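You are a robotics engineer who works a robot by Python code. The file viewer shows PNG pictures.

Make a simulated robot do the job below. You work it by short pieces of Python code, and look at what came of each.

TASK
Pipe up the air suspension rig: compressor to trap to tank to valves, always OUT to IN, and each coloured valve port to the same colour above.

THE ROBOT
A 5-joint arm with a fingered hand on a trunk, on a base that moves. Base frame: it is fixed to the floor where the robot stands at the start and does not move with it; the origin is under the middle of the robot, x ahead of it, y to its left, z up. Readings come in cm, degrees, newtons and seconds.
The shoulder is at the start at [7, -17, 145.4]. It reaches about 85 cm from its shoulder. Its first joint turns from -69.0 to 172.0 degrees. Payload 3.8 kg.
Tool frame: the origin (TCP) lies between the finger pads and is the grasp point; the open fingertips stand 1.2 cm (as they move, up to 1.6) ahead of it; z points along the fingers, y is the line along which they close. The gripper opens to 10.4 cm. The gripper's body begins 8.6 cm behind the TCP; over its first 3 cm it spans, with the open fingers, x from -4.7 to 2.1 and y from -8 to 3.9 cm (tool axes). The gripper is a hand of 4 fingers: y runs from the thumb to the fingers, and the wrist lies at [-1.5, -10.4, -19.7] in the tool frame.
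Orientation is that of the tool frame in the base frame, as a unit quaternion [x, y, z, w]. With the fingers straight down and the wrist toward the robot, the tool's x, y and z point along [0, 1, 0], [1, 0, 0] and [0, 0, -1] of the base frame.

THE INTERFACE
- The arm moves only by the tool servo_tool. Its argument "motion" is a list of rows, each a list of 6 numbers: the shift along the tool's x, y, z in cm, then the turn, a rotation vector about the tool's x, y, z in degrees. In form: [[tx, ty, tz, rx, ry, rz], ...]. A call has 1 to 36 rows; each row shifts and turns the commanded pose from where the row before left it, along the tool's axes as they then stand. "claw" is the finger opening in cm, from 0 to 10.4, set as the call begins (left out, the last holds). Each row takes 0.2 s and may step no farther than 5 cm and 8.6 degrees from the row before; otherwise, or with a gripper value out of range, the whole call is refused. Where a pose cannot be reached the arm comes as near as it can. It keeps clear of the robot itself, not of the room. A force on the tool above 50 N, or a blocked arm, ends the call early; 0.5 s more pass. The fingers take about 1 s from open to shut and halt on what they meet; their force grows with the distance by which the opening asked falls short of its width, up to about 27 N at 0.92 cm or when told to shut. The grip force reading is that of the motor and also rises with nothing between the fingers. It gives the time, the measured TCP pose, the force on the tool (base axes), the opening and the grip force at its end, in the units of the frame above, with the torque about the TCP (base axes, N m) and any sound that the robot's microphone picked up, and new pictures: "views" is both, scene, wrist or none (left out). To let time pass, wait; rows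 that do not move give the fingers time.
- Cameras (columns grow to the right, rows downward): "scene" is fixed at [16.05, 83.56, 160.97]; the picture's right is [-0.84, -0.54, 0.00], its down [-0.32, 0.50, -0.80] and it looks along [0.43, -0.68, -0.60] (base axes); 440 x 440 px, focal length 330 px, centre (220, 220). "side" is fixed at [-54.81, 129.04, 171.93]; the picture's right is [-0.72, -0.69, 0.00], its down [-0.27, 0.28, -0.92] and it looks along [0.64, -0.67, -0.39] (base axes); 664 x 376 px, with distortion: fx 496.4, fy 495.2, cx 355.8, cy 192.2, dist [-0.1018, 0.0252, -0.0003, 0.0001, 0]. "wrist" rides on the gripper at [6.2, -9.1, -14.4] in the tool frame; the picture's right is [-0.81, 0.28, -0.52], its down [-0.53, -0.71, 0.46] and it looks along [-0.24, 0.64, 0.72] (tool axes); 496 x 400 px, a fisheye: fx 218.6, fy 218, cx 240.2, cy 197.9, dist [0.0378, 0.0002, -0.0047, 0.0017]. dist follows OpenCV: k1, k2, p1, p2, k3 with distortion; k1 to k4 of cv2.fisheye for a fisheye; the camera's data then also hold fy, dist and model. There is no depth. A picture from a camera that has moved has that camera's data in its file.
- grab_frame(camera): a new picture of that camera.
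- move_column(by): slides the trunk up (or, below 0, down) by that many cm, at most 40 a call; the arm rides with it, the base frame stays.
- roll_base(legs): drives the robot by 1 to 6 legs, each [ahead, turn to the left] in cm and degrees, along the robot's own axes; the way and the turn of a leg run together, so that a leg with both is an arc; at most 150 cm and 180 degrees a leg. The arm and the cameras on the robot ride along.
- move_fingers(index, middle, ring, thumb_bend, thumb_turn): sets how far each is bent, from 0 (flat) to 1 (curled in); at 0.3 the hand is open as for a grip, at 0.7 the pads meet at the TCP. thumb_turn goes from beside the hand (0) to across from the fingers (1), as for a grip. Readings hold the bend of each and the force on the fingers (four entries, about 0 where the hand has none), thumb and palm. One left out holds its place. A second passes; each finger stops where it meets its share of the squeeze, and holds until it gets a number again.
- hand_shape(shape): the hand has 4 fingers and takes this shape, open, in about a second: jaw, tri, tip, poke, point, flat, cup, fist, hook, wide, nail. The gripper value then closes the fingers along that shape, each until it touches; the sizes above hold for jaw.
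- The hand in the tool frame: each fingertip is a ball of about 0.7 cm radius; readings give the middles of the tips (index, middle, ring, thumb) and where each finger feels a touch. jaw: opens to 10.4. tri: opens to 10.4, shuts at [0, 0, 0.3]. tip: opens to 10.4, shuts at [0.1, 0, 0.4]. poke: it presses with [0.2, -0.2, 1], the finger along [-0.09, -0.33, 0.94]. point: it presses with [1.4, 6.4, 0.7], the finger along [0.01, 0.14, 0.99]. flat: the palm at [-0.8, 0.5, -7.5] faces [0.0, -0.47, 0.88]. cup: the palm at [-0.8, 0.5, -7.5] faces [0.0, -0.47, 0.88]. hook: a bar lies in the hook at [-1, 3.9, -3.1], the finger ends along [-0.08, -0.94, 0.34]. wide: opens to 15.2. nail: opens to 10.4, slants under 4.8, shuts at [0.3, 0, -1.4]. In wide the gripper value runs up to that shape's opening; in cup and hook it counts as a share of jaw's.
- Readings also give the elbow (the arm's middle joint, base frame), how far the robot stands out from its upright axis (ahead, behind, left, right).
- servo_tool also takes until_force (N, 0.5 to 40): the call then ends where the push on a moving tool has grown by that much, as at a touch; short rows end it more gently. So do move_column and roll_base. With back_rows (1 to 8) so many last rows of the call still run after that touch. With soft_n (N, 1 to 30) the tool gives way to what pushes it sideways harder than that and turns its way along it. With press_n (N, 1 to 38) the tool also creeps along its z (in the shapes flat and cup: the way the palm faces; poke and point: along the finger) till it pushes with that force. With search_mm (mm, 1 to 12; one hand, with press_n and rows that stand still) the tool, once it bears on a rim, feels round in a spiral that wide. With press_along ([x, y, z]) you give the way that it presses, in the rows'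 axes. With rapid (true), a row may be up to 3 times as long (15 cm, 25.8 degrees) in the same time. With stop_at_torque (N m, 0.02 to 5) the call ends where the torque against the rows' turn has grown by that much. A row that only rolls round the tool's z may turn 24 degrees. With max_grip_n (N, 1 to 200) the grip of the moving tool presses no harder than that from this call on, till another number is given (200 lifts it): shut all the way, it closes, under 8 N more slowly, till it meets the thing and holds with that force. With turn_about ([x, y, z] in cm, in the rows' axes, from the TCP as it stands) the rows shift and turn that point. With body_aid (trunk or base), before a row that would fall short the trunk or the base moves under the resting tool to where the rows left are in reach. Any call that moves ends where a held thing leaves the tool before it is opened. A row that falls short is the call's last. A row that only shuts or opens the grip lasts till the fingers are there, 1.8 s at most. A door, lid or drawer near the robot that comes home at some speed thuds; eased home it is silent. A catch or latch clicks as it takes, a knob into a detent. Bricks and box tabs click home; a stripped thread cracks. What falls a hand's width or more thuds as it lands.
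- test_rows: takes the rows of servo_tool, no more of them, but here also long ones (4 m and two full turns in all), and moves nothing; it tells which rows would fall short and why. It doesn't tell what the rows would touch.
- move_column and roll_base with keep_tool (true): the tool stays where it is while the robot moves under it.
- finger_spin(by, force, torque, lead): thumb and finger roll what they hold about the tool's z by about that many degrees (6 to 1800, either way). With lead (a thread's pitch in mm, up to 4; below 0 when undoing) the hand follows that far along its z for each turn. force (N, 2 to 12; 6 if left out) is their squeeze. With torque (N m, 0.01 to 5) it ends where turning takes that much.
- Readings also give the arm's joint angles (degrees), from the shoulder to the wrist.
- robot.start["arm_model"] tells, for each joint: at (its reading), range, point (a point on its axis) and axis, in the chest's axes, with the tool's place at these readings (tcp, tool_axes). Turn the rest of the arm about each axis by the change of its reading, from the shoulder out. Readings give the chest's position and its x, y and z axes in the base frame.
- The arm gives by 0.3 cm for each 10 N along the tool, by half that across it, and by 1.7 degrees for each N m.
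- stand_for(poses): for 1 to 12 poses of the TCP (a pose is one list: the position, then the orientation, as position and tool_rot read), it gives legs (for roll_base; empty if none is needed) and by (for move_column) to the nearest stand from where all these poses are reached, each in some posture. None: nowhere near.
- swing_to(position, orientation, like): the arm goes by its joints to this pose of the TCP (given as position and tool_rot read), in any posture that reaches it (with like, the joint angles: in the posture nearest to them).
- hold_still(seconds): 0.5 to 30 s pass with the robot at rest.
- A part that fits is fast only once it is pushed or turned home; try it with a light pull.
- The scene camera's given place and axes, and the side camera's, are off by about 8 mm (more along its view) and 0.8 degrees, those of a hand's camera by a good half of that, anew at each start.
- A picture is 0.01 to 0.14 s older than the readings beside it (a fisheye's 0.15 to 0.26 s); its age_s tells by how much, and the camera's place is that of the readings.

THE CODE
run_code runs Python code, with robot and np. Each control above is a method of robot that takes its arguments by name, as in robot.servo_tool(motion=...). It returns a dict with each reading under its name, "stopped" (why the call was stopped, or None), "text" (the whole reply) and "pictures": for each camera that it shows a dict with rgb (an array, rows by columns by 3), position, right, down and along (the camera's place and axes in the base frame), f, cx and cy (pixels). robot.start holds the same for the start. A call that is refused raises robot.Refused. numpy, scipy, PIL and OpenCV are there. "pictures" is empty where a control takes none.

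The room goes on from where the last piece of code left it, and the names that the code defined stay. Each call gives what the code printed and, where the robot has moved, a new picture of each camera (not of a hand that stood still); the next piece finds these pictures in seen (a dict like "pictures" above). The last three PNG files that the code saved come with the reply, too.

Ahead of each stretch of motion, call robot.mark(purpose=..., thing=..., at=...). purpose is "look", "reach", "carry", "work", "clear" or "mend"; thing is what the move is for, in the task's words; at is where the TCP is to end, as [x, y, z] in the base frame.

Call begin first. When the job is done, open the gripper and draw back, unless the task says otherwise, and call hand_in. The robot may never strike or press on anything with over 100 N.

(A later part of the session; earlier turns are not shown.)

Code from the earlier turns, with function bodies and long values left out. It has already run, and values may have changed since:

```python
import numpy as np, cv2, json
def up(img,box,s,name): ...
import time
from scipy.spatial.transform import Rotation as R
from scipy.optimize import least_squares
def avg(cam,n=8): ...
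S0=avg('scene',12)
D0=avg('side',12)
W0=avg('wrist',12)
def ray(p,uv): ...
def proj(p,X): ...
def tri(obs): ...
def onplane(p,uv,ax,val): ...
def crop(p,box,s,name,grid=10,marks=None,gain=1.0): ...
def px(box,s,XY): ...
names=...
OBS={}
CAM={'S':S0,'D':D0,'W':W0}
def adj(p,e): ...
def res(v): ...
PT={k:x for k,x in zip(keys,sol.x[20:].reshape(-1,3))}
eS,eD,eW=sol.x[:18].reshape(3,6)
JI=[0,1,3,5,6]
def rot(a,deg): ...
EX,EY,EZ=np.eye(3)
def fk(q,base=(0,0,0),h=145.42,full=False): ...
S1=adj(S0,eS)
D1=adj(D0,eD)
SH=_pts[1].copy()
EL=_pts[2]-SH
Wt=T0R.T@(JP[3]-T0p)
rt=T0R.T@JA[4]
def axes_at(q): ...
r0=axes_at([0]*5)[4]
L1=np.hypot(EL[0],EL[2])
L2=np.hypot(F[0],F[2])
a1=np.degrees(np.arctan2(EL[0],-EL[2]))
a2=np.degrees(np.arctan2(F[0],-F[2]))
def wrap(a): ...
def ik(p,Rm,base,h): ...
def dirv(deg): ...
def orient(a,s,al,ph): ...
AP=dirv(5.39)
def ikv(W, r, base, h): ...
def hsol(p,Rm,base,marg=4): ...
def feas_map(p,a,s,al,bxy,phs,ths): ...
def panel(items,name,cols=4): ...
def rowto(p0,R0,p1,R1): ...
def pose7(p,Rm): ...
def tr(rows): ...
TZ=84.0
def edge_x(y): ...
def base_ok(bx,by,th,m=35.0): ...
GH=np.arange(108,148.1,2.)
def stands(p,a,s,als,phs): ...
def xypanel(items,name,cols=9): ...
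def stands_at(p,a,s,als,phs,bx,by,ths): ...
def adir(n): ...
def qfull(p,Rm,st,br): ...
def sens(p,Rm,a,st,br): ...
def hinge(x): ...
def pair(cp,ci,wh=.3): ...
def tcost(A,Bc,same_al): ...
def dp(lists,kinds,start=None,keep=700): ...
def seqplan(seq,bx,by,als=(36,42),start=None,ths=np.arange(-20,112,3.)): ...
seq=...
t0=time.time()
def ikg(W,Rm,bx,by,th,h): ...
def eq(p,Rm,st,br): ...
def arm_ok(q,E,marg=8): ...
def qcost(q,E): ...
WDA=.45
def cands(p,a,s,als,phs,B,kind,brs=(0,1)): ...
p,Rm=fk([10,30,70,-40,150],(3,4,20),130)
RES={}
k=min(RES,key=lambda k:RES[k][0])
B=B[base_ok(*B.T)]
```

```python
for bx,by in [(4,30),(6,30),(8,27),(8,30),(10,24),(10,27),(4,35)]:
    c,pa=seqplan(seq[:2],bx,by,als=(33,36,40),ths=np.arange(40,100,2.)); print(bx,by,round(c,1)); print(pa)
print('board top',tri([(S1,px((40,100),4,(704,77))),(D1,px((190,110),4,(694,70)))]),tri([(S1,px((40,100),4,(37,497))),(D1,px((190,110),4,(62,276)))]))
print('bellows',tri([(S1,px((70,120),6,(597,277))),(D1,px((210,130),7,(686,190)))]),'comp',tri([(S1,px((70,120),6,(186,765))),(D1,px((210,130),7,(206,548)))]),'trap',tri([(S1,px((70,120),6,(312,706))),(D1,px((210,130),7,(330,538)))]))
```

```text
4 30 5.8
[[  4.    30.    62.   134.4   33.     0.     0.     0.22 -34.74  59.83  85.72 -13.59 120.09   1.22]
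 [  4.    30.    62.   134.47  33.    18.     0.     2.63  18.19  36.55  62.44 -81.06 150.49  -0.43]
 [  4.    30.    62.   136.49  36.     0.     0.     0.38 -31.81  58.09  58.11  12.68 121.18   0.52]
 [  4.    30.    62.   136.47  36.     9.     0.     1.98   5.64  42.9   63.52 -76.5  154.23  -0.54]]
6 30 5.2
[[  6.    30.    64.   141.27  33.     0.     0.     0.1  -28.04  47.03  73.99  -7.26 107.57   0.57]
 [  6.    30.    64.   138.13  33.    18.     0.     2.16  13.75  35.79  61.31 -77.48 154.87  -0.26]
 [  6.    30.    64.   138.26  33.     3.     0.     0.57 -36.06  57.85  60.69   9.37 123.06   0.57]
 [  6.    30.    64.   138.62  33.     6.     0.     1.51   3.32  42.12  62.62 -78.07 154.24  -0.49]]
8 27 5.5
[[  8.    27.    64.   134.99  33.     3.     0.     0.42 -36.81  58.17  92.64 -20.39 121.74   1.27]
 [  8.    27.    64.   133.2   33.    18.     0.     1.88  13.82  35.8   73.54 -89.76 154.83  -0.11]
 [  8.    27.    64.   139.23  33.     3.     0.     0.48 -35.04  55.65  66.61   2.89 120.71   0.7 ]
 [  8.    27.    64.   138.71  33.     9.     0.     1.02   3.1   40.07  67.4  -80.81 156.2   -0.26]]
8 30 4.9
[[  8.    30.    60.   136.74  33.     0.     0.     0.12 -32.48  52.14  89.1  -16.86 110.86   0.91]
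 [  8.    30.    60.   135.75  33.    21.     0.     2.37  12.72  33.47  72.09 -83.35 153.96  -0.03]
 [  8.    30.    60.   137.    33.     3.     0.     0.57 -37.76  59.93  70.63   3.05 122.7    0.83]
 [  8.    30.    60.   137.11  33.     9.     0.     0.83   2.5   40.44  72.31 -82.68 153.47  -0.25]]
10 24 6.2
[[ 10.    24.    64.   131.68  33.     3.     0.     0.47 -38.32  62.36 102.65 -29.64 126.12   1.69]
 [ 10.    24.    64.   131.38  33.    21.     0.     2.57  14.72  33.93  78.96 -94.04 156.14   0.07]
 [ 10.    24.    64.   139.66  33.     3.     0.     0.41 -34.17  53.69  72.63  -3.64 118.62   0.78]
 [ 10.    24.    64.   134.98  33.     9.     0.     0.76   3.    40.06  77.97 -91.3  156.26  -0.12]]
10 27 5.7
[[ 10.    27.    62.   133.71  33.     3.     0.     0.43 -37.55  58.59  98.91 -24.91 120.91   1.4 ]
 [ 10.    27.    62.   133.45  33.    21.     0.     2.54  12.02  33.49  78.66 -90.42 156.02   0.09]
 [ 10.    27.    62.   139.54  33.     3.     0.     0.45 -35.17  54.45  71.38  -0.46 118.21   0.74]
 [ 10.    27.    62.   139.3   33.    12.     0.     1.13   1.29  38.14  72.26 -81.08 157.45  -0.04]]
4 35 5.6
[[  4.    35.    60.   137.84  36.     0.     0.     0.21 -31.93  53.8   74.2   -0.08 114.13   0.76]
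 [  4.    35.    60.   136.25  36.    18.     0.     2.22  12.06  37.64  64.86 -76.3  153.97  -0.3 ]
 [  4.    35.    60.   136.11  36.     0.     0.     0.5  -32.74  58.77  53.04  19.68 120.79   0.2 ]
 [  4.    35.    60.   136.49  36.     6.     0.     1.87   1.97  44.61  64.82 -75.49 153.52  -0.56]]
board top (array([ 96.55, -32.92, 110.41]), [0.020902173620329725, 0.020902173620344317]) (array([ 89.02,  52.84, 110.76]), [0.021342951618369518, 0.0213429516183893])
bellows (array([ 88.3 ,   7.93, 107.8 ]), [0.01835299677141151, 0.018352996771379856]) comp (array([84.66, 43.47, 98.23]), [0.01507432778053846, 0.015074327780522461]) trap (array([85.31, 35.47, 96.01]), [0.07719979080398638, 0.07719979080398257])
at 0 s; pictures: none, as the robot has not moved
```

```python
LOG=[]; VIEWS=[]; G={'r':robot.start,'bases':[]}
def note(r,base_moved=False):
    if base_moved: G['bases']=[]
    if 'position' in r:
        G['r']=r; LOG.append({k:v for k,v in r.items() if k!='pictures'})
        ax=np.array(r['chest axes']); b=r['robot x, y, heading']; c=r['chest position']
        G['bases'].append([(b[0]+c[0])/2,(b[1]+c[1])/2,np.degrees(np.arctan2(ax[0][1],ax[0][0]))])
    return r
def cur():
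    r=G['r']; return np.array(r['position'],float),R.from_quat(r['tool_rot']).as_matrix()
def curq(): return np.array(G['r']['joint angles'],float)[JI]
def stand(): return np.r_[np.mean(G['bases'],0),G['r']['chest position'][2]]
def show(r=None,full=False):
    r=r or G['r']
    if full: print(r['text']); return
    p,Rm=cur(); st=stand(); pf,Rf=fk(curq(),st[:3],st[3])
    print('t',r['time_s'],'stop',r['stopped'],'p',p,'F',r['force'],'T',r['wrist_torque'],'w',r['grip_width'],'gf',r['grasp_force'],'q',curq(),'st',st,'fkerr',p-pf,np.degrees(R.from_matrix(Rm@Rf.T).as_rotvec()))
    known={'time_s','position','tool_rot','force','wrist_torque','grip_width','grasp_force','shape','bend','finger forces','fingertips','joint angles','elbow','trunk travel left (down, up)','robot x, y, heading','stands out','chest position','chest axes'}
    for l in r['text'].split('\n'):
        if l.split(':')[0] not in known: print('   >',l)
def mark(purpose,thing,at): robot.mark(purpose=purpose,thing=thing,at=[round(float(x),1) for x in at])
def legs_to(st0,st1):
    d=np.array(st1[:2])-st0[:2]; L=np.hypot(*d)
    if L<.5: return [[0,float(wrap(st1[2]-st0[2]))]]
    best=None
    for sg in (1,-1):
        az=np.degrees(np.arctan2(sg*d[1],sg*d[0]))
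        t1,t2=wrap(az-st0[2]),wrap(st1[2]-az); opts=[[[0,t1],[sg*L,0],[0,t2]]]
        arc=lambda t: sg*L*(np.radians(t/2)/np.sin(np.radians(t/2)) if abs(t)>1e-3 else 1)
        if t1*t2>0:
            if abs(t1)<abs(t2): opts.append([[arc(2*t1),2*t1],[0,t2-t1]])
            else: opts.append([[0,t1-t2],[arc(2*t2),2*t2]])
        for o in opts:
            o=[[round(float(a),2),round(float(b),2)] for a,b in o if abs(a)>.2 or abs(b)>.6]
            c=sum(abs(b) for a,b in o)+10*len(o)
            if best is None or c<best[0]: best=(c,o)
    return best[1]
note(robot.start)
mark('reach','hose end for the compressor OUT',PT['2L'])
r=note(robot.hand_shape(shape='tip')); show(full=True)
lg=legs_to(stand(),(7,29,63)); print(lg)
r=note(robot.roll_base(legs=lg),True); show()
```

```text
time_s: 0.9
position: [55.22, -46.71, 115.3]
tool_rot: [0.707, 0.707, 0.001, 0.0]
force: [0.2, 0.7, 0.9]
wrist_torque: [-0.02, 0.02, 0.02]
grip_width: 10.32
grasp_force: 0.1
shape: tip
bend: [0.31, 0.9, 0.92, 0.3, 0.97]
finger forces: [0.1, 0.0, 0.0, 0.0, 0.0, 0.1]
fingertips: [[0.05, 5.78, 0.28], [-0.87, -0.38, -4.15], [-2.54, -0.73, -4.97], [-0.06, -5.9, 0.14]]
joint angles: [-53.0, 127.4, 0.0, 85.4, 0.0, 4.6, 127.4]
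elbow: [25.54, -43.87, 155.6]
trunk travel left (down, up): [-90.7, 3.3]
robot x, y, heading: [-0.08, 0.17, -0.0]
stands out: [61.8, 27.2, 30.9, 53.4]
chest position: [0.04, -0.03, 145.42]
chest axes: [[1.0, 0.0, 0.0], [0.0, 1.0, 0.0003], [0.0, -0.0003, 1.0]]
[[0.0, 76.37], [29.77, 0.0], [0.0, -13.37]]
t 7.5 stop None p [ 73.39  57.11 115.39] F [0.5, 0.7, 0.2] T [0.0, 0.0, 0.03] w 10.37 gf 0.0 q [-53.  127.5  85.3   4.7 127.5] st [  6.96  28.98  63.19 145.47] fkerr [ 0.01 -0.1  -0.02] [-0.    0.02 -0.  ]
at 8 s; pictures: scene, wrist, side
```

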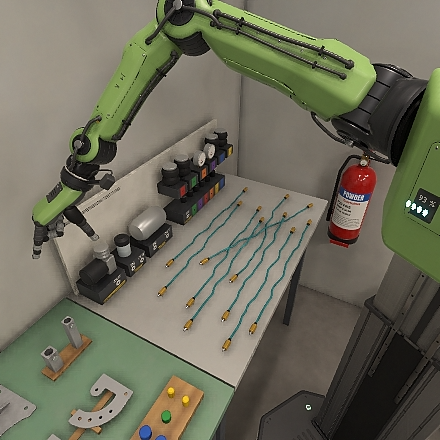

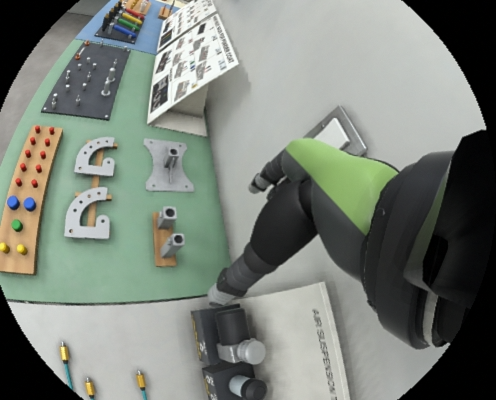

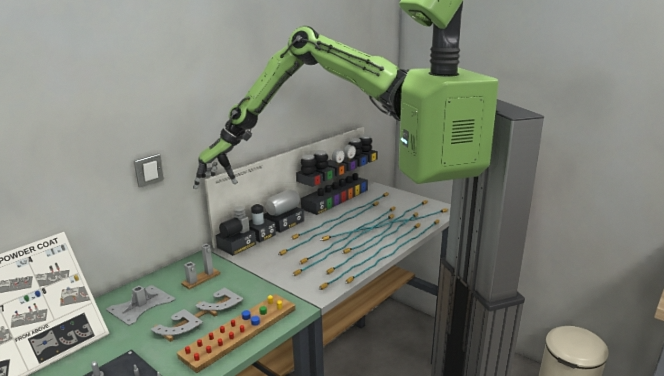

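```python
W1=avg('wrist',6); VIEWS.append((W1,G['r']))
GT_=np.array([0.05,0,0.35])
LAT=np.cross(EZ,AP); F0=PT['Vin'].copy()
def solve1(f,x0,lo,hi,n=41):
    xs=np.linspace(lo,hi,n); ys=np.array([f(x) for x in xs]); k=np.where(ys[:-1]*ys[1:]<=0)[0]
    if not len(k): return None
    from scipy.optimize import brentq
    rs=[brentq(f,xs[i],xs[i+1]) for i in k]; return min(rs,key=lambda x:abs(x-x0))
def gpose(c,a,s,al,ph):
    Rm=orient(a,s,al,ph); return c-Rm@GT_,Rm
def rows_from(poses):
    return [[float(x) for x in rowto(*poses[i],*poses[i+1])] for i in range(len(poses)-1)]
def resample(poses_fn,n0=200,v=3.5,w=6.5,acc=3):
    us=np.linspace(0,1,n0); ps=[poses_fn(u) for u in us]
    d=[max(np.linalg.norm(ps[i+1][0]-ps[i][0])/v,np.degrees(R.from_matrix(ps[i][1].T@ps[i+1][1]).magnitude())/w)+1e-9 for i in range(n0-1)]
    S=np.r_[0,np.cumsum(d)]; tot=S[-1]
    n=max(1,int(np.ceil(tot)))
    while True:
        wts=np.array([min(1,(i+1)/acc,(n-i)/acc) for i in range(n)])
        if wts.sum()>=tot or n>=60: break
        n+=1
    s=np.r_[0,np.cumsum(wts)]/wts.sum()*tot
    return [poses_fn(u) for u in np.interp(s,S,us)]
def jpath(qs,st=None,**kw):
    from scipy.interpolate import PchipInterpolator,CubicSpline
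    st=stand() if st is None else st; qs=np.array(qs,float)
    t=np.r_[0,np.cumsum(np.linalg.norm(np.diff(qs,axis=0)*[1,1,1,.5,.3],axis=1)**.7+1e-6)]; t/=t[-1]
    f=CubicSpline(t,qs,bc_type='natural') if len(qs)>2 else (lambda u: qs[0]+u*(qs[1]-qs[0]))
    return resample(lambda u: fk(f(u),st[:3],st[3]),**kw)
HANDPTS=np.array([[0,3,.3],[0,-3,.3],[0,0,.4],[-2.8,2.5,-2.2],[0.5,5,-3.5],[-3.8,3,-8],[1.5,3,-8],[6.2,-9.1,-14.4],[-1.5,-10.4,-19.7],[0,-5,-8]])
HANDR=np.array([.7,.7,.7,.9,1,1,1,2.2,4.2,1.5])
def clear(p,Rm):
    X=p+HANDPTS@Rm.T; d=-(X-F0)@AP; y=(X-F0)@LAT
    top=np.where(y<6,109,99.5); 
    c1=np.hypot(hinge(d),hinge(X[:,2]-top))-HANDR; c2=np.hypot(hinge(d+8.5),hinge(X[:,2]-111))-HANDR
    return float(min(c1.min(),c2.min())),float((X[:,2]-HANDR-TZ).min())
def check(poses,verbose=False):
    cs=np.array([clear(*x) for x in poses]); rows=rows_from(poses)
    if verbose: print(np.c_[np.array([x[0] for x in poses]),cs])
    print('rows',len(rows),'min rig/table clearance',cs.min(0),'|',tr(rows[:36]))
    return rows
st=stand(); c=PT['2L']; a=adir('2L')
for al,ph in ((33,0),(33,2),(34,3)):
    p,Rm=gpose(c,a,1,al,ph); h=solve1(lambda h:eq(p,Rm,(*st[:3],h),0)[0],136,125,148); print(al,ph,h,eq(p,Rm,(*st[:3],h),0)[1])
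p,Rm=gpose(c,a,1,33,2); hg=solve1(lambda h:eq(p,Rm,(*st[:3],h),0)[0],136,125,148); qg=eq(p,Rm,(*st[:3],hg),0)[1]
poses=jpath([curq(),qg]); rows=check(poses,True)
```

```text
33 0 140.6913750504056 [-28.59  47.16  78.45 -10.83 107.3 ]
33 2 137.04098300545223 [-34.9   55.24  86.7  -15.08 117.45]
34 3 136.36795935329081 [-36.21  57.01  87.39 -14.22 120.51]
[[ 73.38  57.21 115.41  11.31  30.31]
 [ 73.97  56.34 115.21  10.76  30.11]
 [ 75.02  54.58 114.7    9.71  29.58]
 [ 76.27  51.91 113.68   8.27  28.45]
 [ 77.11  49.27 112.32   7.08  27.01]
 [ 77.5   46.74 110.65   6.41  25.29]
 [ 77.44  44.38 108.67   6.26  23.29]
 [ 76.92  42.26 106.41   6.34  21.05]
 [ 75.91  40.47 103.92   4.1   18.6 ]
 [ 74.43  39.07 101.25   2.97  16.02]
 [ 72.58  38.15  98.59   3.11  13.46]
 [ 70.44  37.71  96.02   4.2   10.97]
 [ 68.89  37.65  94.38   5.7    9.35]
 [ 68.08  37.7   93.6    6.48   8.54]]
rows 13 min rig/table clearance [2.97 8.54] | every row is in reach
at 8 s; pictures: scene, wrist, side
```

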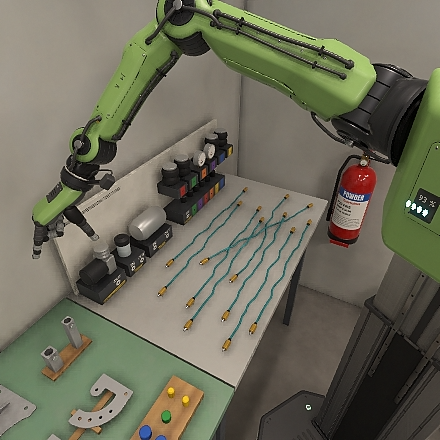

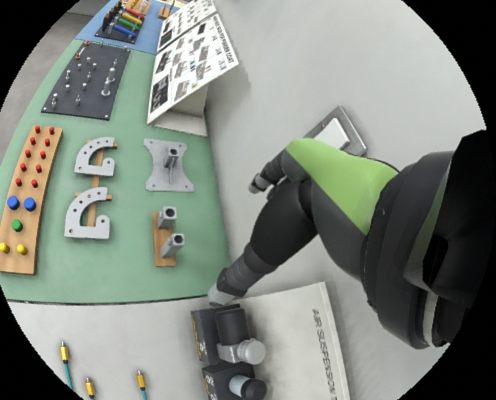

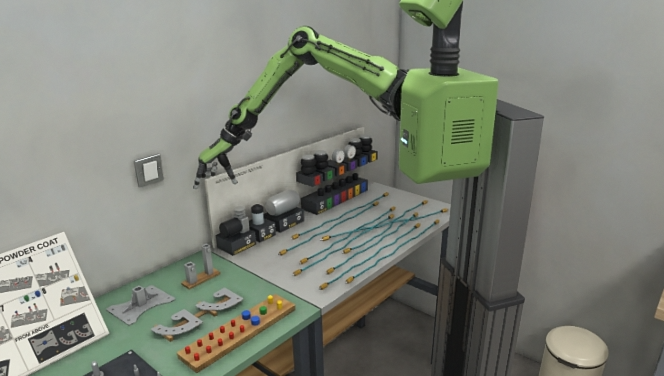

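```python
def servo(rows,**kw):
    r=note(robot.servo_tool(motion=[[float(x) for x in w] for w in rows],**kw)); return r
def look(n=6):
    w=avg('wrist',n); VIEWS.append((w,G['r'])); return w
mark('reach','hose end for the compressor OUT',p)
servo(rows,claw=4.0); show(); print(G['r']['fingertips'])
w=look(); uv=proj(w,PT['2L']); print(uv)
crop(w,(0,0,496,400),2,'a.png',grid=50,marks=proj(w,np.array(list(PT.values()))))
crop(w,(int(uv[0])-60,int(uv[1])-60,int(uv[0])+60,int(uv[1])+60),8,'b.png',marks=uv)
for row in ([0,0,1,0,0,0],[0,1,0,0,0,0],[1,0,0,0,0,0]):
    p0,R0=cur(); print(row,eq(p0+R0@row[:3],R0,stand(),0)[0],eq(p0,R0,stand(),0)[0],tr([np.array(row)*.2]*20)[:150])
```

```text
t 10.6 stop None p [68.07 37.73 93.56] F [-0.1, 0.4, 0.5] T [-0.01, 0.04, 0.01] w 4.11 gf 0.1 q [-34.9  55.3  86.8 -15.2 117.5] st [  6.98  28.99  63.18 145.36] fkerr [-0.05 -0.01  0.03] [-0.15  0.03  0.03]
   > joints allow a turn about the tool's z of: [0.0, 0.0]
[[0.14, 2.71, 0.45], [-0.96, -0.42, -4.75], [-2.46, -0.7, -5.54], [0.02, -2.77, 0.31]]
[240.49 274.44]
[0, 0, 1, 0, 0, 0] 1.1253579296957616 0.031715590344665506 would fall short: row 7, 16 (row 7: the arm can't take that pose from this posture; short by 0.4 cm and 1.0 degrees; no clear posture reaches the last
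[0, 1, 0, 0, 0, 0] 1.3155159669074863 0.031715590344665506 would fall short: row 6, 11, 16 (row 6: the arm can't take that pose from this posture; short by 0.4 cm and 1.0 degrees; the last pose is in reach wit
[1, 0, 0, 0, 0, 0] 0.5331816652567476 0.031715590344665506 would fall short: row 13 (row 13: the arm can't take that pose from this posture; short by 0.4 cm and 1.0 degrees; no clear posture reaches the last p
at 11 s; pictures: scene, wrist, side, a.png, b.png
```

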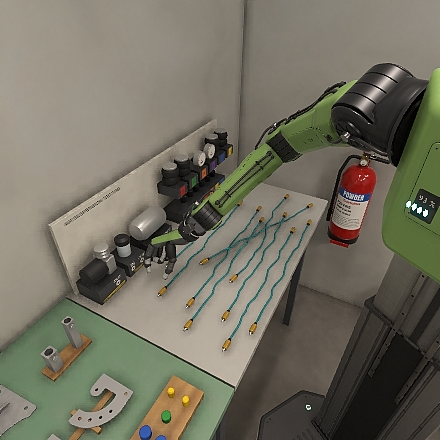

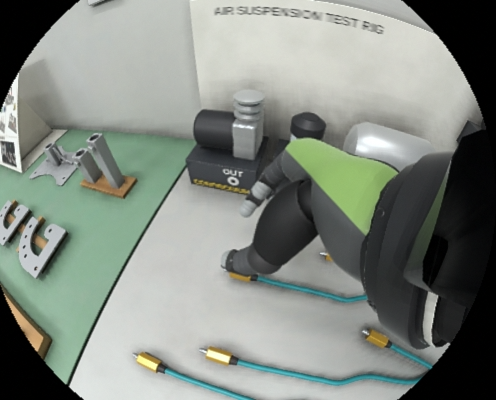

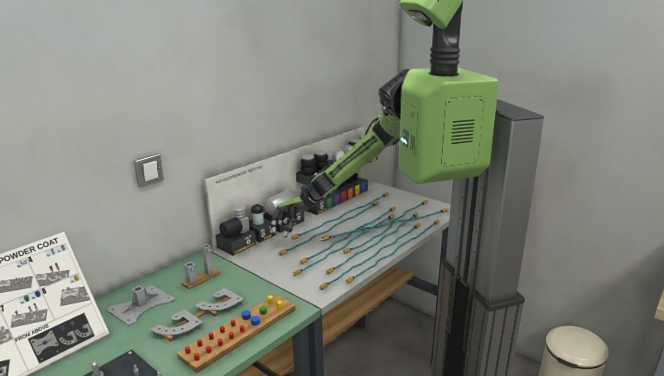

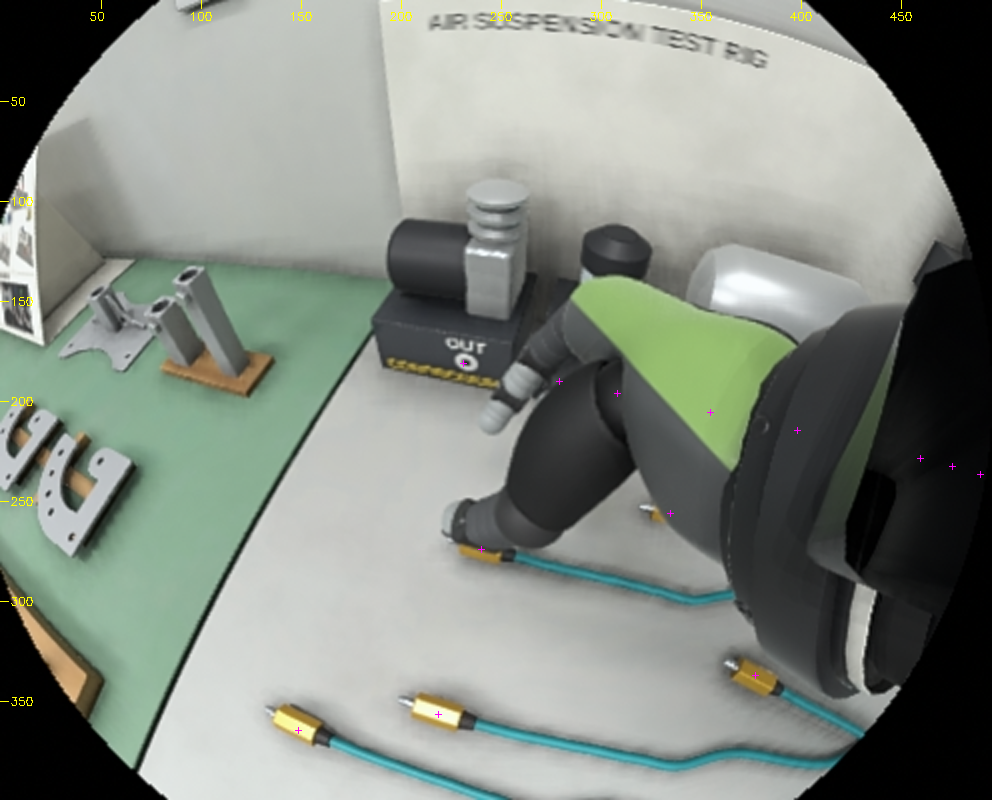

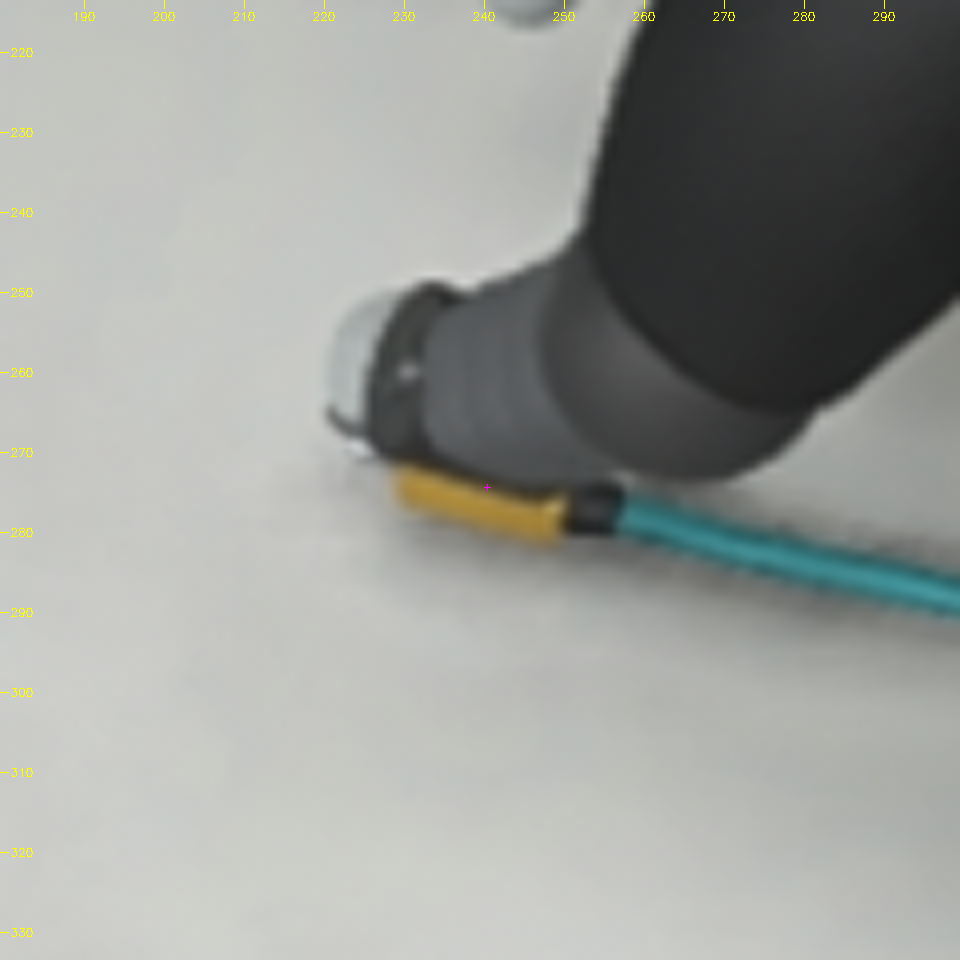

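```python
crop(w,(125,335,255,385),9,'a.png'); crop(w,(185,140,275,205),12,'b.png'); crop(w,(350,315,410,360),12,'c.png')
```

```text
at 11 s; pictures: a.png, b.png, c.png
```

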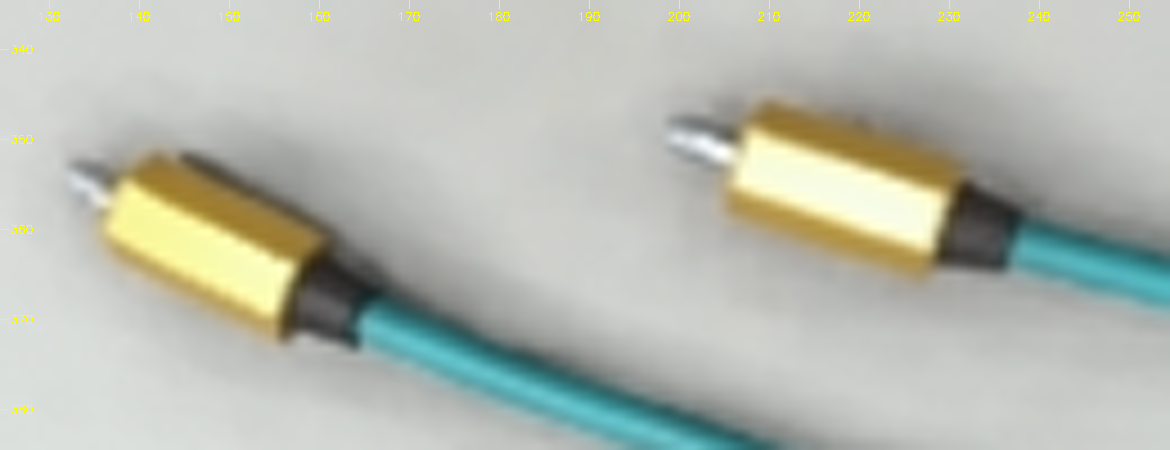

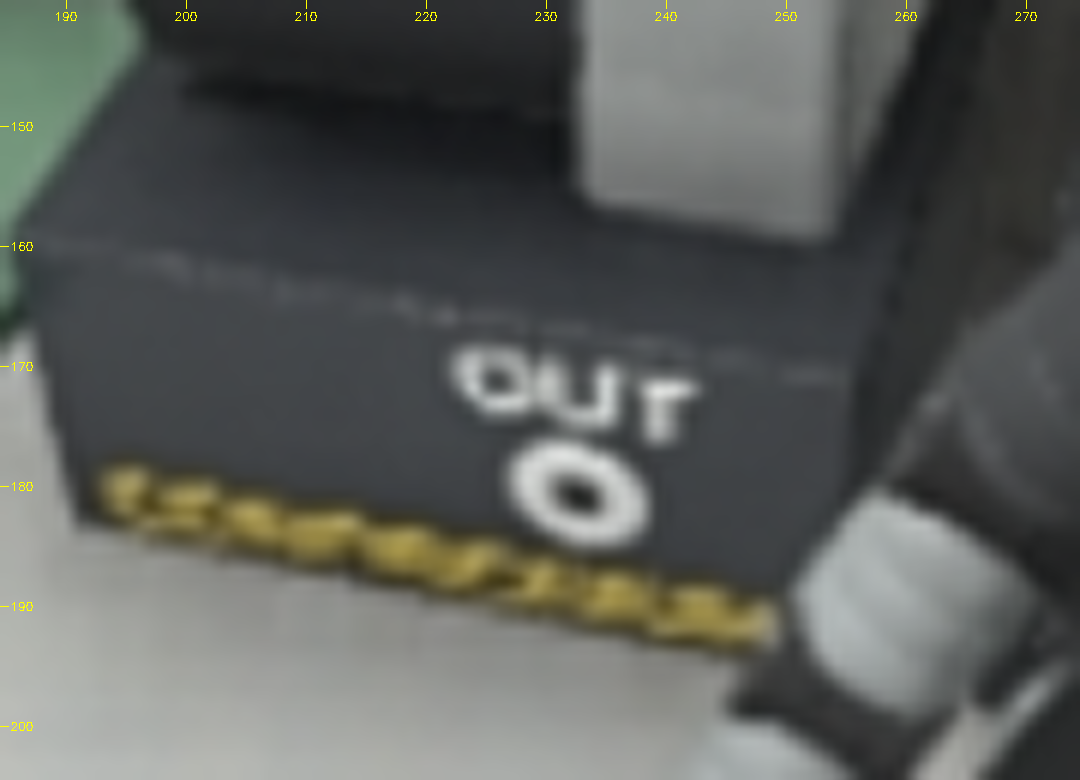

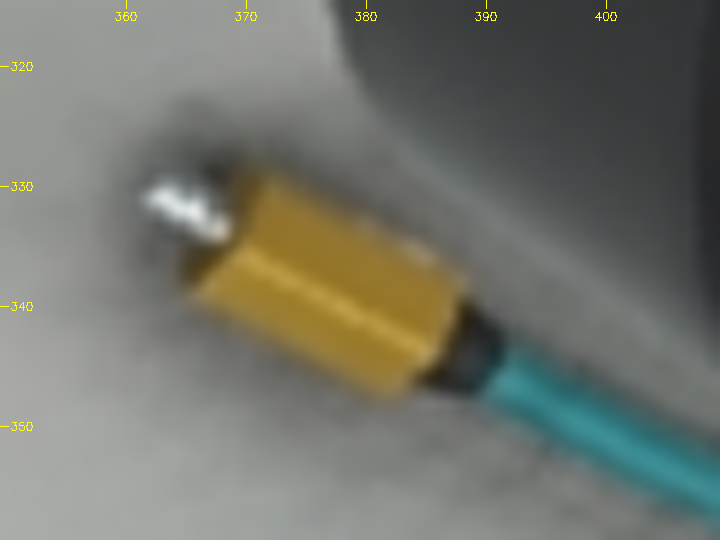

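```python
b=(125,335)
f=lambda XY,z=84.8: onplane(w,px(b,9,XY),2,z)
tip,fr,re,co=f((665,130)),f((742,155)),f((947,226)),f((1012,245))
print(tip,fr,re,co,np.linalg.norm(tip-fr),np.linalg.norm(fr-re),np.linalg.norm(re-co),'width',np.linalg.norm(f((766,99))-f((724,209))),'nip',np.linalg.norm(f((690,117))-f((675,153))),'hose',np.linalg.norm(f((1100,245))-f((1085,288))))
# bundle adjustment with hand-eye error
def toolcam(p,r):
    P=np.array(r['position']);Rm=R.from_quat(r['tool_rot']).as_matrix()
    return Rm.T@(p['position']-P),Rm.T@np.array([p['right'],p['down'],p['along']]).T
for v,r in [(W0,robot.start)]+VIEWS: print(toolcam(v,r)[0],toolcam(v,r)[1].T.ravel())
crop(W1,(50,330,160,400),9,'a.png',marks=proj(W1,np.array([PT[k] for k in('2L','4L','3L','8L','7L')])));crop(W1,(170,290,280,400),8,'b.png',marks=proj(W1,np.array([PT[k] for k in('Cout','Tin','Tout')])))
```

```text
[58.4  38.87 84.8 ] [58.5  37.94 84.8 ] [58.65 35.47 84.8 ] [58.71 34.72 84.8 ] 0.9389021553859005 2.4679575776144245 0.7604579881001259 width 1.4136678356649919 nip 0.47080324338897234 hose 0.5347030574785475
[  6.26  -9.09 -14.49] [-0.81  0.28 -0.52 -0.53 -0.71  0.45 -0.24  0.64  0.73]
[  6.06  -9.16 -14.5 ] [-0.81  0.28 -0.52 -0.53 -0.71  0.46 -0.24  0.65  0.72]
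[  6.16  -9.14 -14.43] [-0.81  0.27 -0.51 -0.53 -0.71  0.46 -0.24  0.64  0.73]
at 11 s; pictures: a.png, b.png
```

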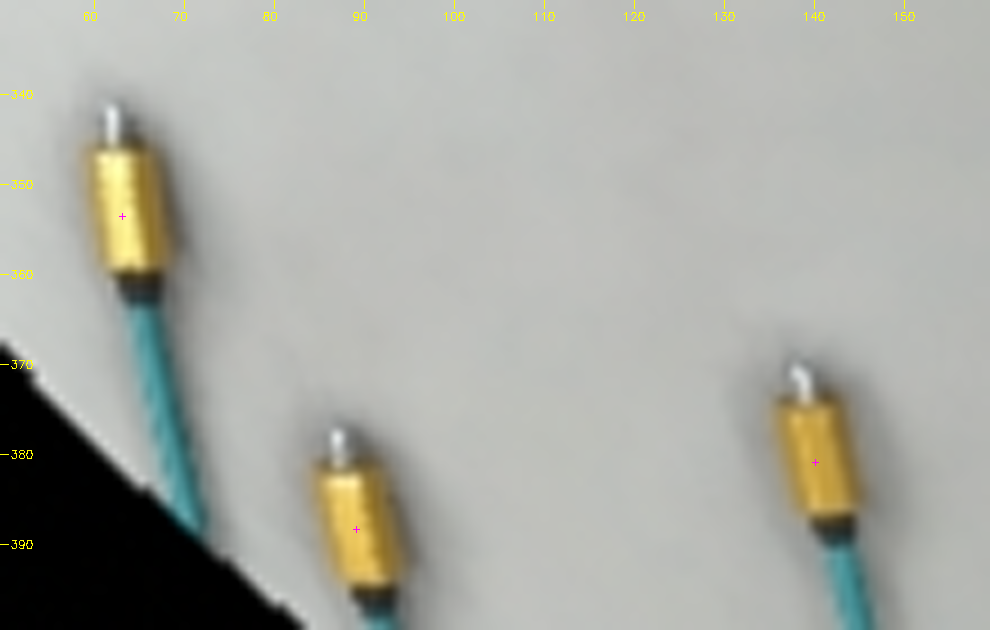

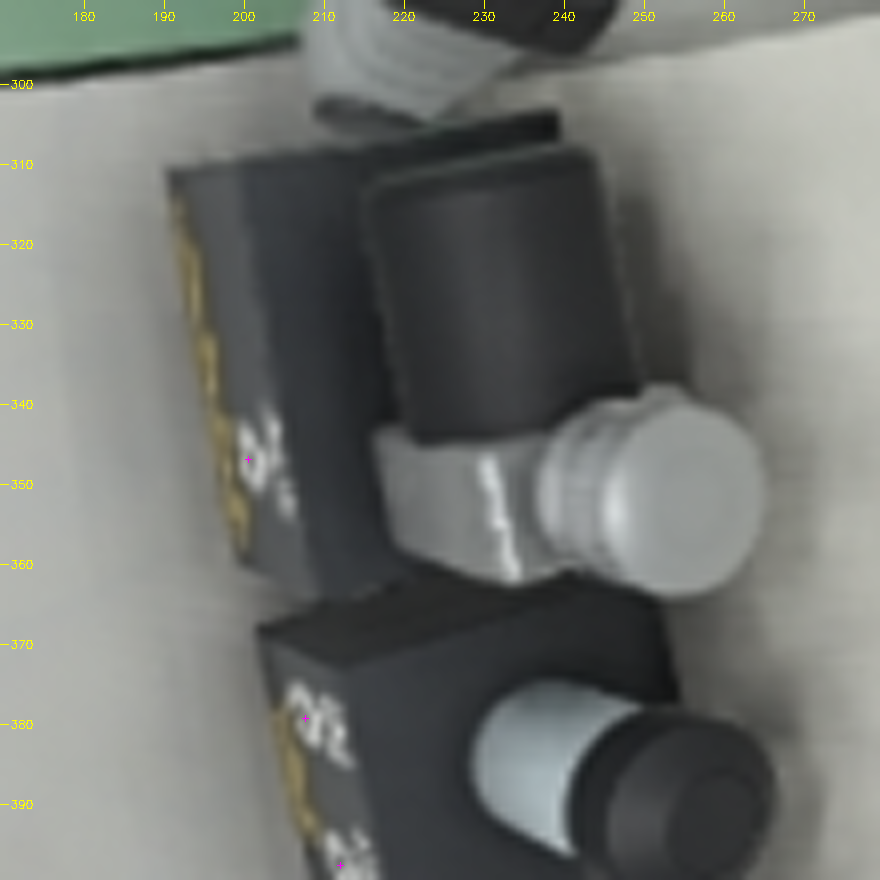

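```python
W2=w
# observations: (view dict, kind, name, uv, sigma px)
OB=[]
for k,o in OBS.items():
    for c,uv in o.items(): OB.append((CAM[c],c,k,uv,0.35 if c!='W' else 0.3))
for k,XY in (('3L',(845,190)),('4L',(218,247))): OB.append((W2,'W',k,px((125,335),9,XY),.5))
OB.append((W2,'W','5L',px((350,315),12,(328,285)),.6)); OB.append((W2,'W','Cout',px((185,140),12,(577,494)),.25))
for k,XY in (('4L',(127,209)),('3L',(358,524)),('2L',(818,456))): OB.append((W1,'W',k,px((50,330),9,XY),.4))
OB.append((W1,'W','Cout',px((170,290),8,(252,455)),.7))
def hand_adj(p,e,dp=np.zeros(3)):
    A=np.array([p['right'],p['down'],p['along']]).T; q=dict(p)
    q['position']=np.array(p['position'])+A@e[:3]+dp; A2=A@R.from_rotvec(np.radians(e[3:6])).as_matrix()
    q['right'],q['down'],q['along']=A2.T; return q
PORTS=names; CAL={'eS':eS,'eD':eD,'eW':np.zeros(6),'rig':np.array([5.39,0,0,86.71,99.2]),'zp':84.89}
ORG=np.array([83.8,5.2,0.])
def port_xyz(rig,t,n):
    a=dirv(rig[0]); l=np.cross(EZ,a); return ORG+a*(rig[2] if n[0]=='U' else rig[1])+l*t+EZ*(rig[4] if n[0]=='U' else rig[3])
EXTRA=[]
def BA(sp=0.05,verbose=True):
    views=[]; 
    for o in OB:
        if o[1]=='W' and not any(o[0] is v for v in views): views.append(o[0])
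    free=sorted({o[2] for o in OB if o[2] not in PORTS})
    groups={}
    for o in OB: groups.setdefault(id(o[0]),[]).append(o)
    t0=[(PT[n]-ORG)@LAT for n in PORTS]
    x0=np.r_[CAL['eS'],CAL['eD'],CAL['eW'],CAL['rig'],CAL['zp'],t0,np.array([PT[k] for k in free]).ravel(),np.zeros(3*len(views))]
    vi={id(v):i for i,v in enumerate(views)}; nf=len(free)
    def unpack(x):
        pts={n:port_xyz(x[18:23],x[24+i],n) for i,n in enumerate(PORTS)}; pts.update(zip(free,x[42:42+3*nf].reshape(-1,3))); return pts,x[42+3*nf:].reshape(-1,3)
    def res(x):
        pts,dv=unpack(x); r=[]
        for g in groups.values():
            v,c=g[0][:2]; cam=adj(v,x[0:6]) if c=='S' else adj(v,x[6:12]) if c=='D' else hand_adj(v,x[12:18],dv[vi[id(v)]])
            r.append(((proj(cam,np.array([pts[o[2]] for o in g]))-np.array([o[3] for o in g]))/np.array([o[4] for o in g])[:,None]).ravel())
        r.append([(pts[k][2]-x[23])/.05 for k in free if k[0].isdigit()])
        r+= [x[0:3]/.7,x[3:6]/.5,x[6:9]/.7,x[9:12]/.5,x[12:15]/.3,x[15:18]/.3,dv.ravel()/sp,[(x[19]-x[20])/.1]]
        for fn in EXTRA: r.append(np.atleast_1d(fn(x,pts)))
        return np.concatenate(r)
    s=least_squares(res,x0,loss='soft_l1',f_scale=2); x=s.x; pts,dv=unpack(x); PT.update(pts)
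    CAL.update(eS=x[:6],eD=x[6:12],eW=x[12:18],rig=x[18:23],zp=x[23]); 
    sd=np.sqrt(np.diag(np.linalg.inv(s.jac.T@s.jac)))
    global AP,LAT,S1,D1; AP=dirv(x[18]); LAT=np.cross(EZ,AP); S1=adj(S0,x[:6]); D1=adj(D0,x[6:12])
    if verbose: print('rms',np.sqrt(np.mean(s.fun**2)).round(2),'eW',x[12:18],'sd',sd[12:18],'\nrig',x[18:24],'sd',sd[18:24],'\nt',x[24:42],'dv rms',dv.std(0))
    return s
s=BA(); print({k:PT[k] for k in('2L','1L','Cout','corner')}); print(CAL)
```

```text
rms 0.38 eW [ 0.1   0.1  -0.05  0.01 -0.2  -0.04] sd [0.14 0.12 0.27 0.16 0.14 0.07] 
rig [ 5.27 -0.1  -0.1  86.66 99.13 84.89] sd [0.09 0.24 0.24 0.3  0.28 0.3 ] 
t [  2.3   -5.16 -12.62 -20.02 -27.44 -34.92   0.01  -4.55  -9.18 -13.75 -18.39 -22.99 -27.66  38.81  31.86  27.64  20.76  13.44] dv rms [0.   0.01 0.01]
{'2L': array([68.07, 37.92, 84.89]), '1L': array([74.06, 27.45, 84.89]), 'Cout': array([80.13, 43.84, 86.66]), 'corner': array([ 43.39, -39.9 ,  83.76])}
{'eS': array([1.38, 0.43, 0.67, 0.17, 0.62, 0.72]), 'eD': array([ 0.18, -0.16, -0.66, -0.07,  0.31,  0.22]), 'eW': array([ 0.1 ,  0.1 , -0.05,  0.01, -0.2 , -0.04]), 'rig': array([ 5.27, -0.1 , -0.1 , 86.66, 99.13]), 'zp': np.float64(84.88813168293422)}
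at 11 s; pictures: none, as the robot has not moved
```

```python
def hc(w): return hand_adj(w,CAL['eW'])
for v,b,s_,t_,c_ in ((W1,(50,330),9,(797,364),(838,543)),(W2,(180,214),8,(350,447),(623,510))):
    T=onplane(hc(v),px(b,s_,t_),2,84.89); C=onplane(hc(v),px(b,s_,c_),2,84.89); d=T-C
    print(T,C,np.linalg.norm(d),np.degrees(np.arctan2(d[1],d[0])))
print(np.degrees(np.arctan2(adir('2L')[1],adir('2L')[0])))
mark('reach','hose end for the compressor OUT',cur()[0]-[0,0,6.5])
note(robot.move_column(by=-6.5)); show()
w=look(); uv=proj(hc(w),PT['2L']); print(uv)
p0,R0=cur(); tips=p0+np.array(G['r']['fingertips'])@R0.T
crop(w,(195,185,295,285),9,'b.png',marks=proj(hc(w),np.vstack([PT['2L'],tips[[0,3]]])))
```

```text
[67.86 40.   84.89] [68.26 35.92 84.89] 4.09930139790309 95.56903789955996
[67.79 40.   84.89] [68.29 35.92 84.89] 4.111813360373124 96.86775046336201
95.14267205204843
t 11.9 stop None p [68.2  37.68 87.18] F [-0.3, 0.0, -0.1] T [0.04, -0.04, 0.02] w 4.11 gf 0.0 q [-35.1  55.5  86.8 -15.2 117.8] st [  6.98  29.03  63.18 138.91] fkerr [0.05 0.04 0.08] [0.01 0.02 0.14]
[237.05 249.89]
at 12 s; pictures: scene, wrist, side, b.png
```

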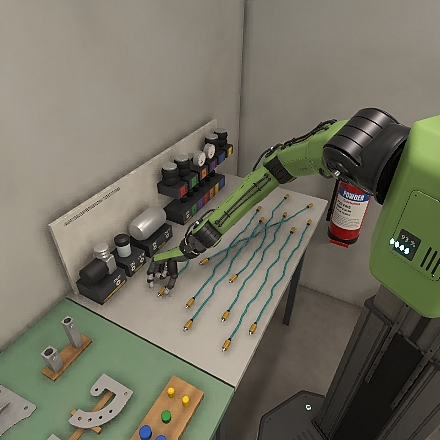

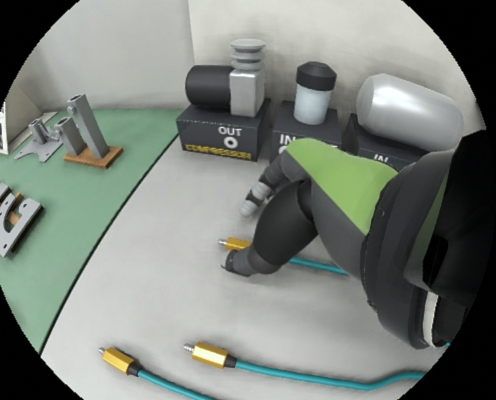

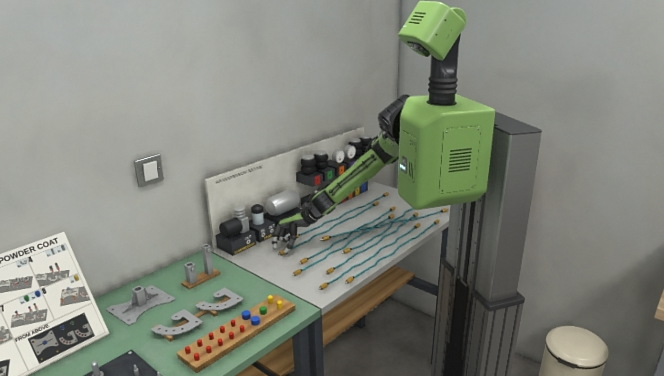

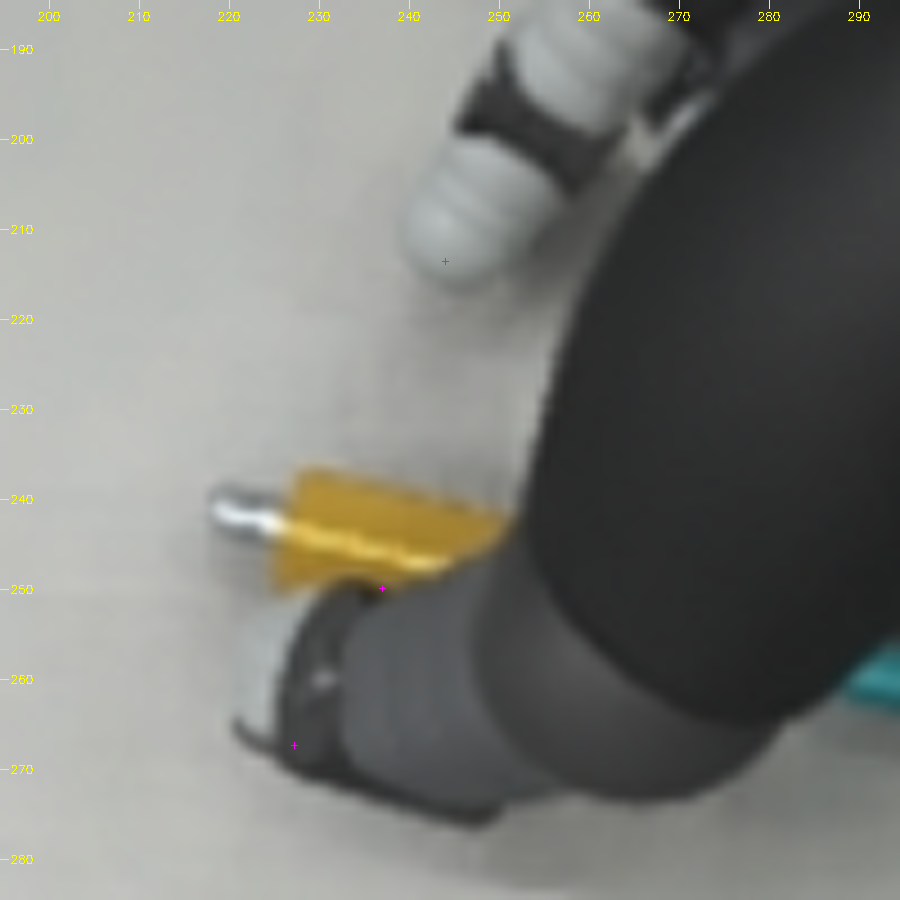

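```python
W3=w
print(toolcam(w,G['r'])[0],toolcam(w,G['r'])[1].T.ravel(),w['position'],w['age_s'],G['r']['fingertips'])
for i in range(3):
    g=robot.grab_frame(camera='wrist')['pictures']['wrist']; print(g['position'],g['along'],g['age_s'])
print(proj(w,PT['2L']),proj(w,tips[[0,3]]))
crop(w,(205,115,265,165),12,'a.png',marks=proj(hc(w),PT['Cout'])); crop(w,(90,330,250,385),7,'b.png',marks=proj(hc(w),np.array([PT['3L'],PT['4L']])))
```

```text
[  6.07  -9.07 -14.39] [-0.81  0.27 -0.52 -0.53 -0.71  0.46 -0.24  0.64  0.72] [ 59.98  34.19 102.88] 0.233 [[0.14, 2.71, 0.45], [-0.96, -0.42, -4.75], [-2.46, -0.7, -5.54], [0.02, -2.77, 0.31]]
[ 59.98  34.19 102.88] [ 0.6   0.25 -0.76] 0.233
[ 59.98  34.19 102.88] [ 0.6   0.25 -0.76] 0.233
[ 59.98  34.19 102.88] [ 0.6   0.25 -0.76] 0.233
[237.43 251.02] [[244.37 214.62]
 [227.76 268.69]]
at 12 s; pictures: a.png, b.png
```

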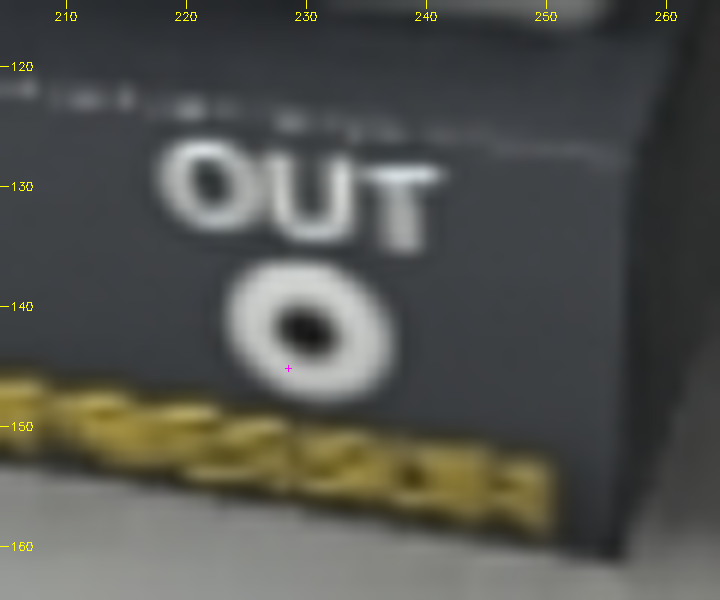

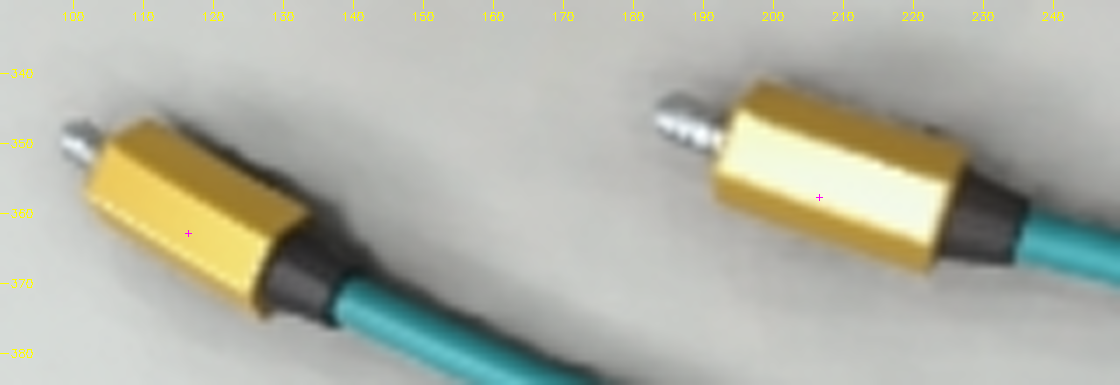

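```python
OB.append((W3,'W','Cout',px((205,115),12,(309,331)),.25))
OB.append((W3,'W','3L',px((90,330),7,(838,177)),.5)); OB.append((W3,'W','4L',px((90,330),7,(195,218)),.6))
for v,nm in ((W2,'W2'),(W3,'W3')): print(v['position'],np.round(v['along'],4).tolist(),np.round(v['right'],4).tolist())
PT['t2L']=np.array([67.85,40,84.89]); PT['t3L']=np.array([58.4,38.8,84.89]); PT['t4L']=np.array([54.1,45,84.89])
OB.append((W3,'W','t2L',px((195,185),9,(210,503)),.5)); OB.append((W1,'W','t2L',px((50,330),9,(797,364)),.5))
OB.append((W3,'W','t3L',px((90,330),7,(654,110)),.5)); OB.append((W2,'W','t3L',px((125,335),9,(665,130)),.5)); OB.append((W1,'W','t3L',px((50,330),9,(340,428)),.5))
for sp in (.03,.1):
    s=BA(sp); print({k:PT[k] for k in('2L','t2L','3L','Cout','corner')}); print(s.x[-12:].reshape(-1,3)); print(proj(hc(W3),tips[[0,3]]))
    for o in OB[-12:]: print(o[2],proj(hc(o[0]),PT[o[2]])-o[3],end=' ')
```

```text
[ 59.76  34.31 109.34] [0.5981, 0.2456, -0.7628] [0.3606, -0.9325, -0.0176]
[ 59.98  34.19 102.88] [0.5975, 0.2453, -0.7635] [0.3604, -0.9326, -0.0175]
rms 0.61 eW [ 0.11  0.29 -0.29  0.07 -0.18  0.06] sd [0.13 0.12 0.3  0.15 0.13 0.06] 
rig [ 5.15 -0.37 -0.38 86.97 99.39 85.15] sd [0.09 0.24 0.25 0.32 0.3  0.32] 
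t [  2.18  -5.26 -12.72 -20.1  -27.51 -34.98  -0.1   -4.65  -9.28 -13.84 -18.47 -23.07 -27.72  38.6   31.69  27.48  20.61  13.31] dv rms [0.09 0.03 0.03]
{'2L': array([67.94, 37.75, 85.15]), 't2L': array([67.8 , 39.81, 85.22]), '3L': array([58.42, 36.41, 85.15]), 'Cout': array([79.96, 43.61, 86.97]), 'corner': array([ 43.17, -39.91,  84.  ])}
[[-0.    0.    0.01]
 [ 0.12 -0.04  0.03]
 [-0.   -0.    0.  ]
 [-0.12  0.04 -0.04]]
[[243.77 211.46]
 [227.2  264.2 ]]
4L [ 0.08 -0.13] 3L [-0.07 -0.11] 2L [-0.04  0.14] Cout [0.08 0.73] Cout [-0.87  1.41] 3L [-1.34  1.33] 4L [-0.58  0.98] t2L [-1.09  1.3 ] t2L [0.4  0.23] t3L [-1.37  1.19] t3L [ 1.59 -1.03] t3L [-0.42 -0.13] rms 0.43 eW [ 0.13  0.25 -0.14 -0.02 -0.2   0.05] sd [0.16 0.15 0.28 0.16 0.15 0.08] 
rig [ 5.16 -0.25 -0.25 86.78 99.22 84.98] sd [0.11 0.26 0.26 0.31 0.29 0.31] 
t [  2.16  -5.29 -12.75 -20.14 -27.56 -35.03  -0.12  -4.67  -9.31 -13.87 -18.5  -23.11 -27.77  38.64  31.7   27.49  20.61  13.3 ] dv rms [0.11 0.05 0.1 ]
{'2L': array([68.02, 37.78, 84.98]), 't2L': array([67.85, 39.85, 85.03]), '3L': array([58.49, 36.44, 84.99]), 'Cout': array([80.08, 43.66, 86.78]), 'corner': array([ 43.23, -39.95,  83.85])}
[[-0.01 -0.    0.03]
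 [ 0.13 -0.08  0.11]
 [ 0.    0.01 -0.  ]
 [-0.17  0.07 -0.15]]
[[243.67 211.71]
 [226.91 264.98]]
4L [ 0.17 -0.16] 3L [ 0.02 -0.19] 2L [-0.01  0.06] Cout [0.09 0.57] Cout [-0.91  1.77] 3L [-1.43  1.67] 4L [-0.43  1.28] t2L [-1.33  2.14] t2L [0.25 0.09] t3L [-1.42  1.54] t3L [ 1.53 -0.87] t3L [-0.33 -0.15]
at 12 s; pictures: none, as the robot has not moved
```

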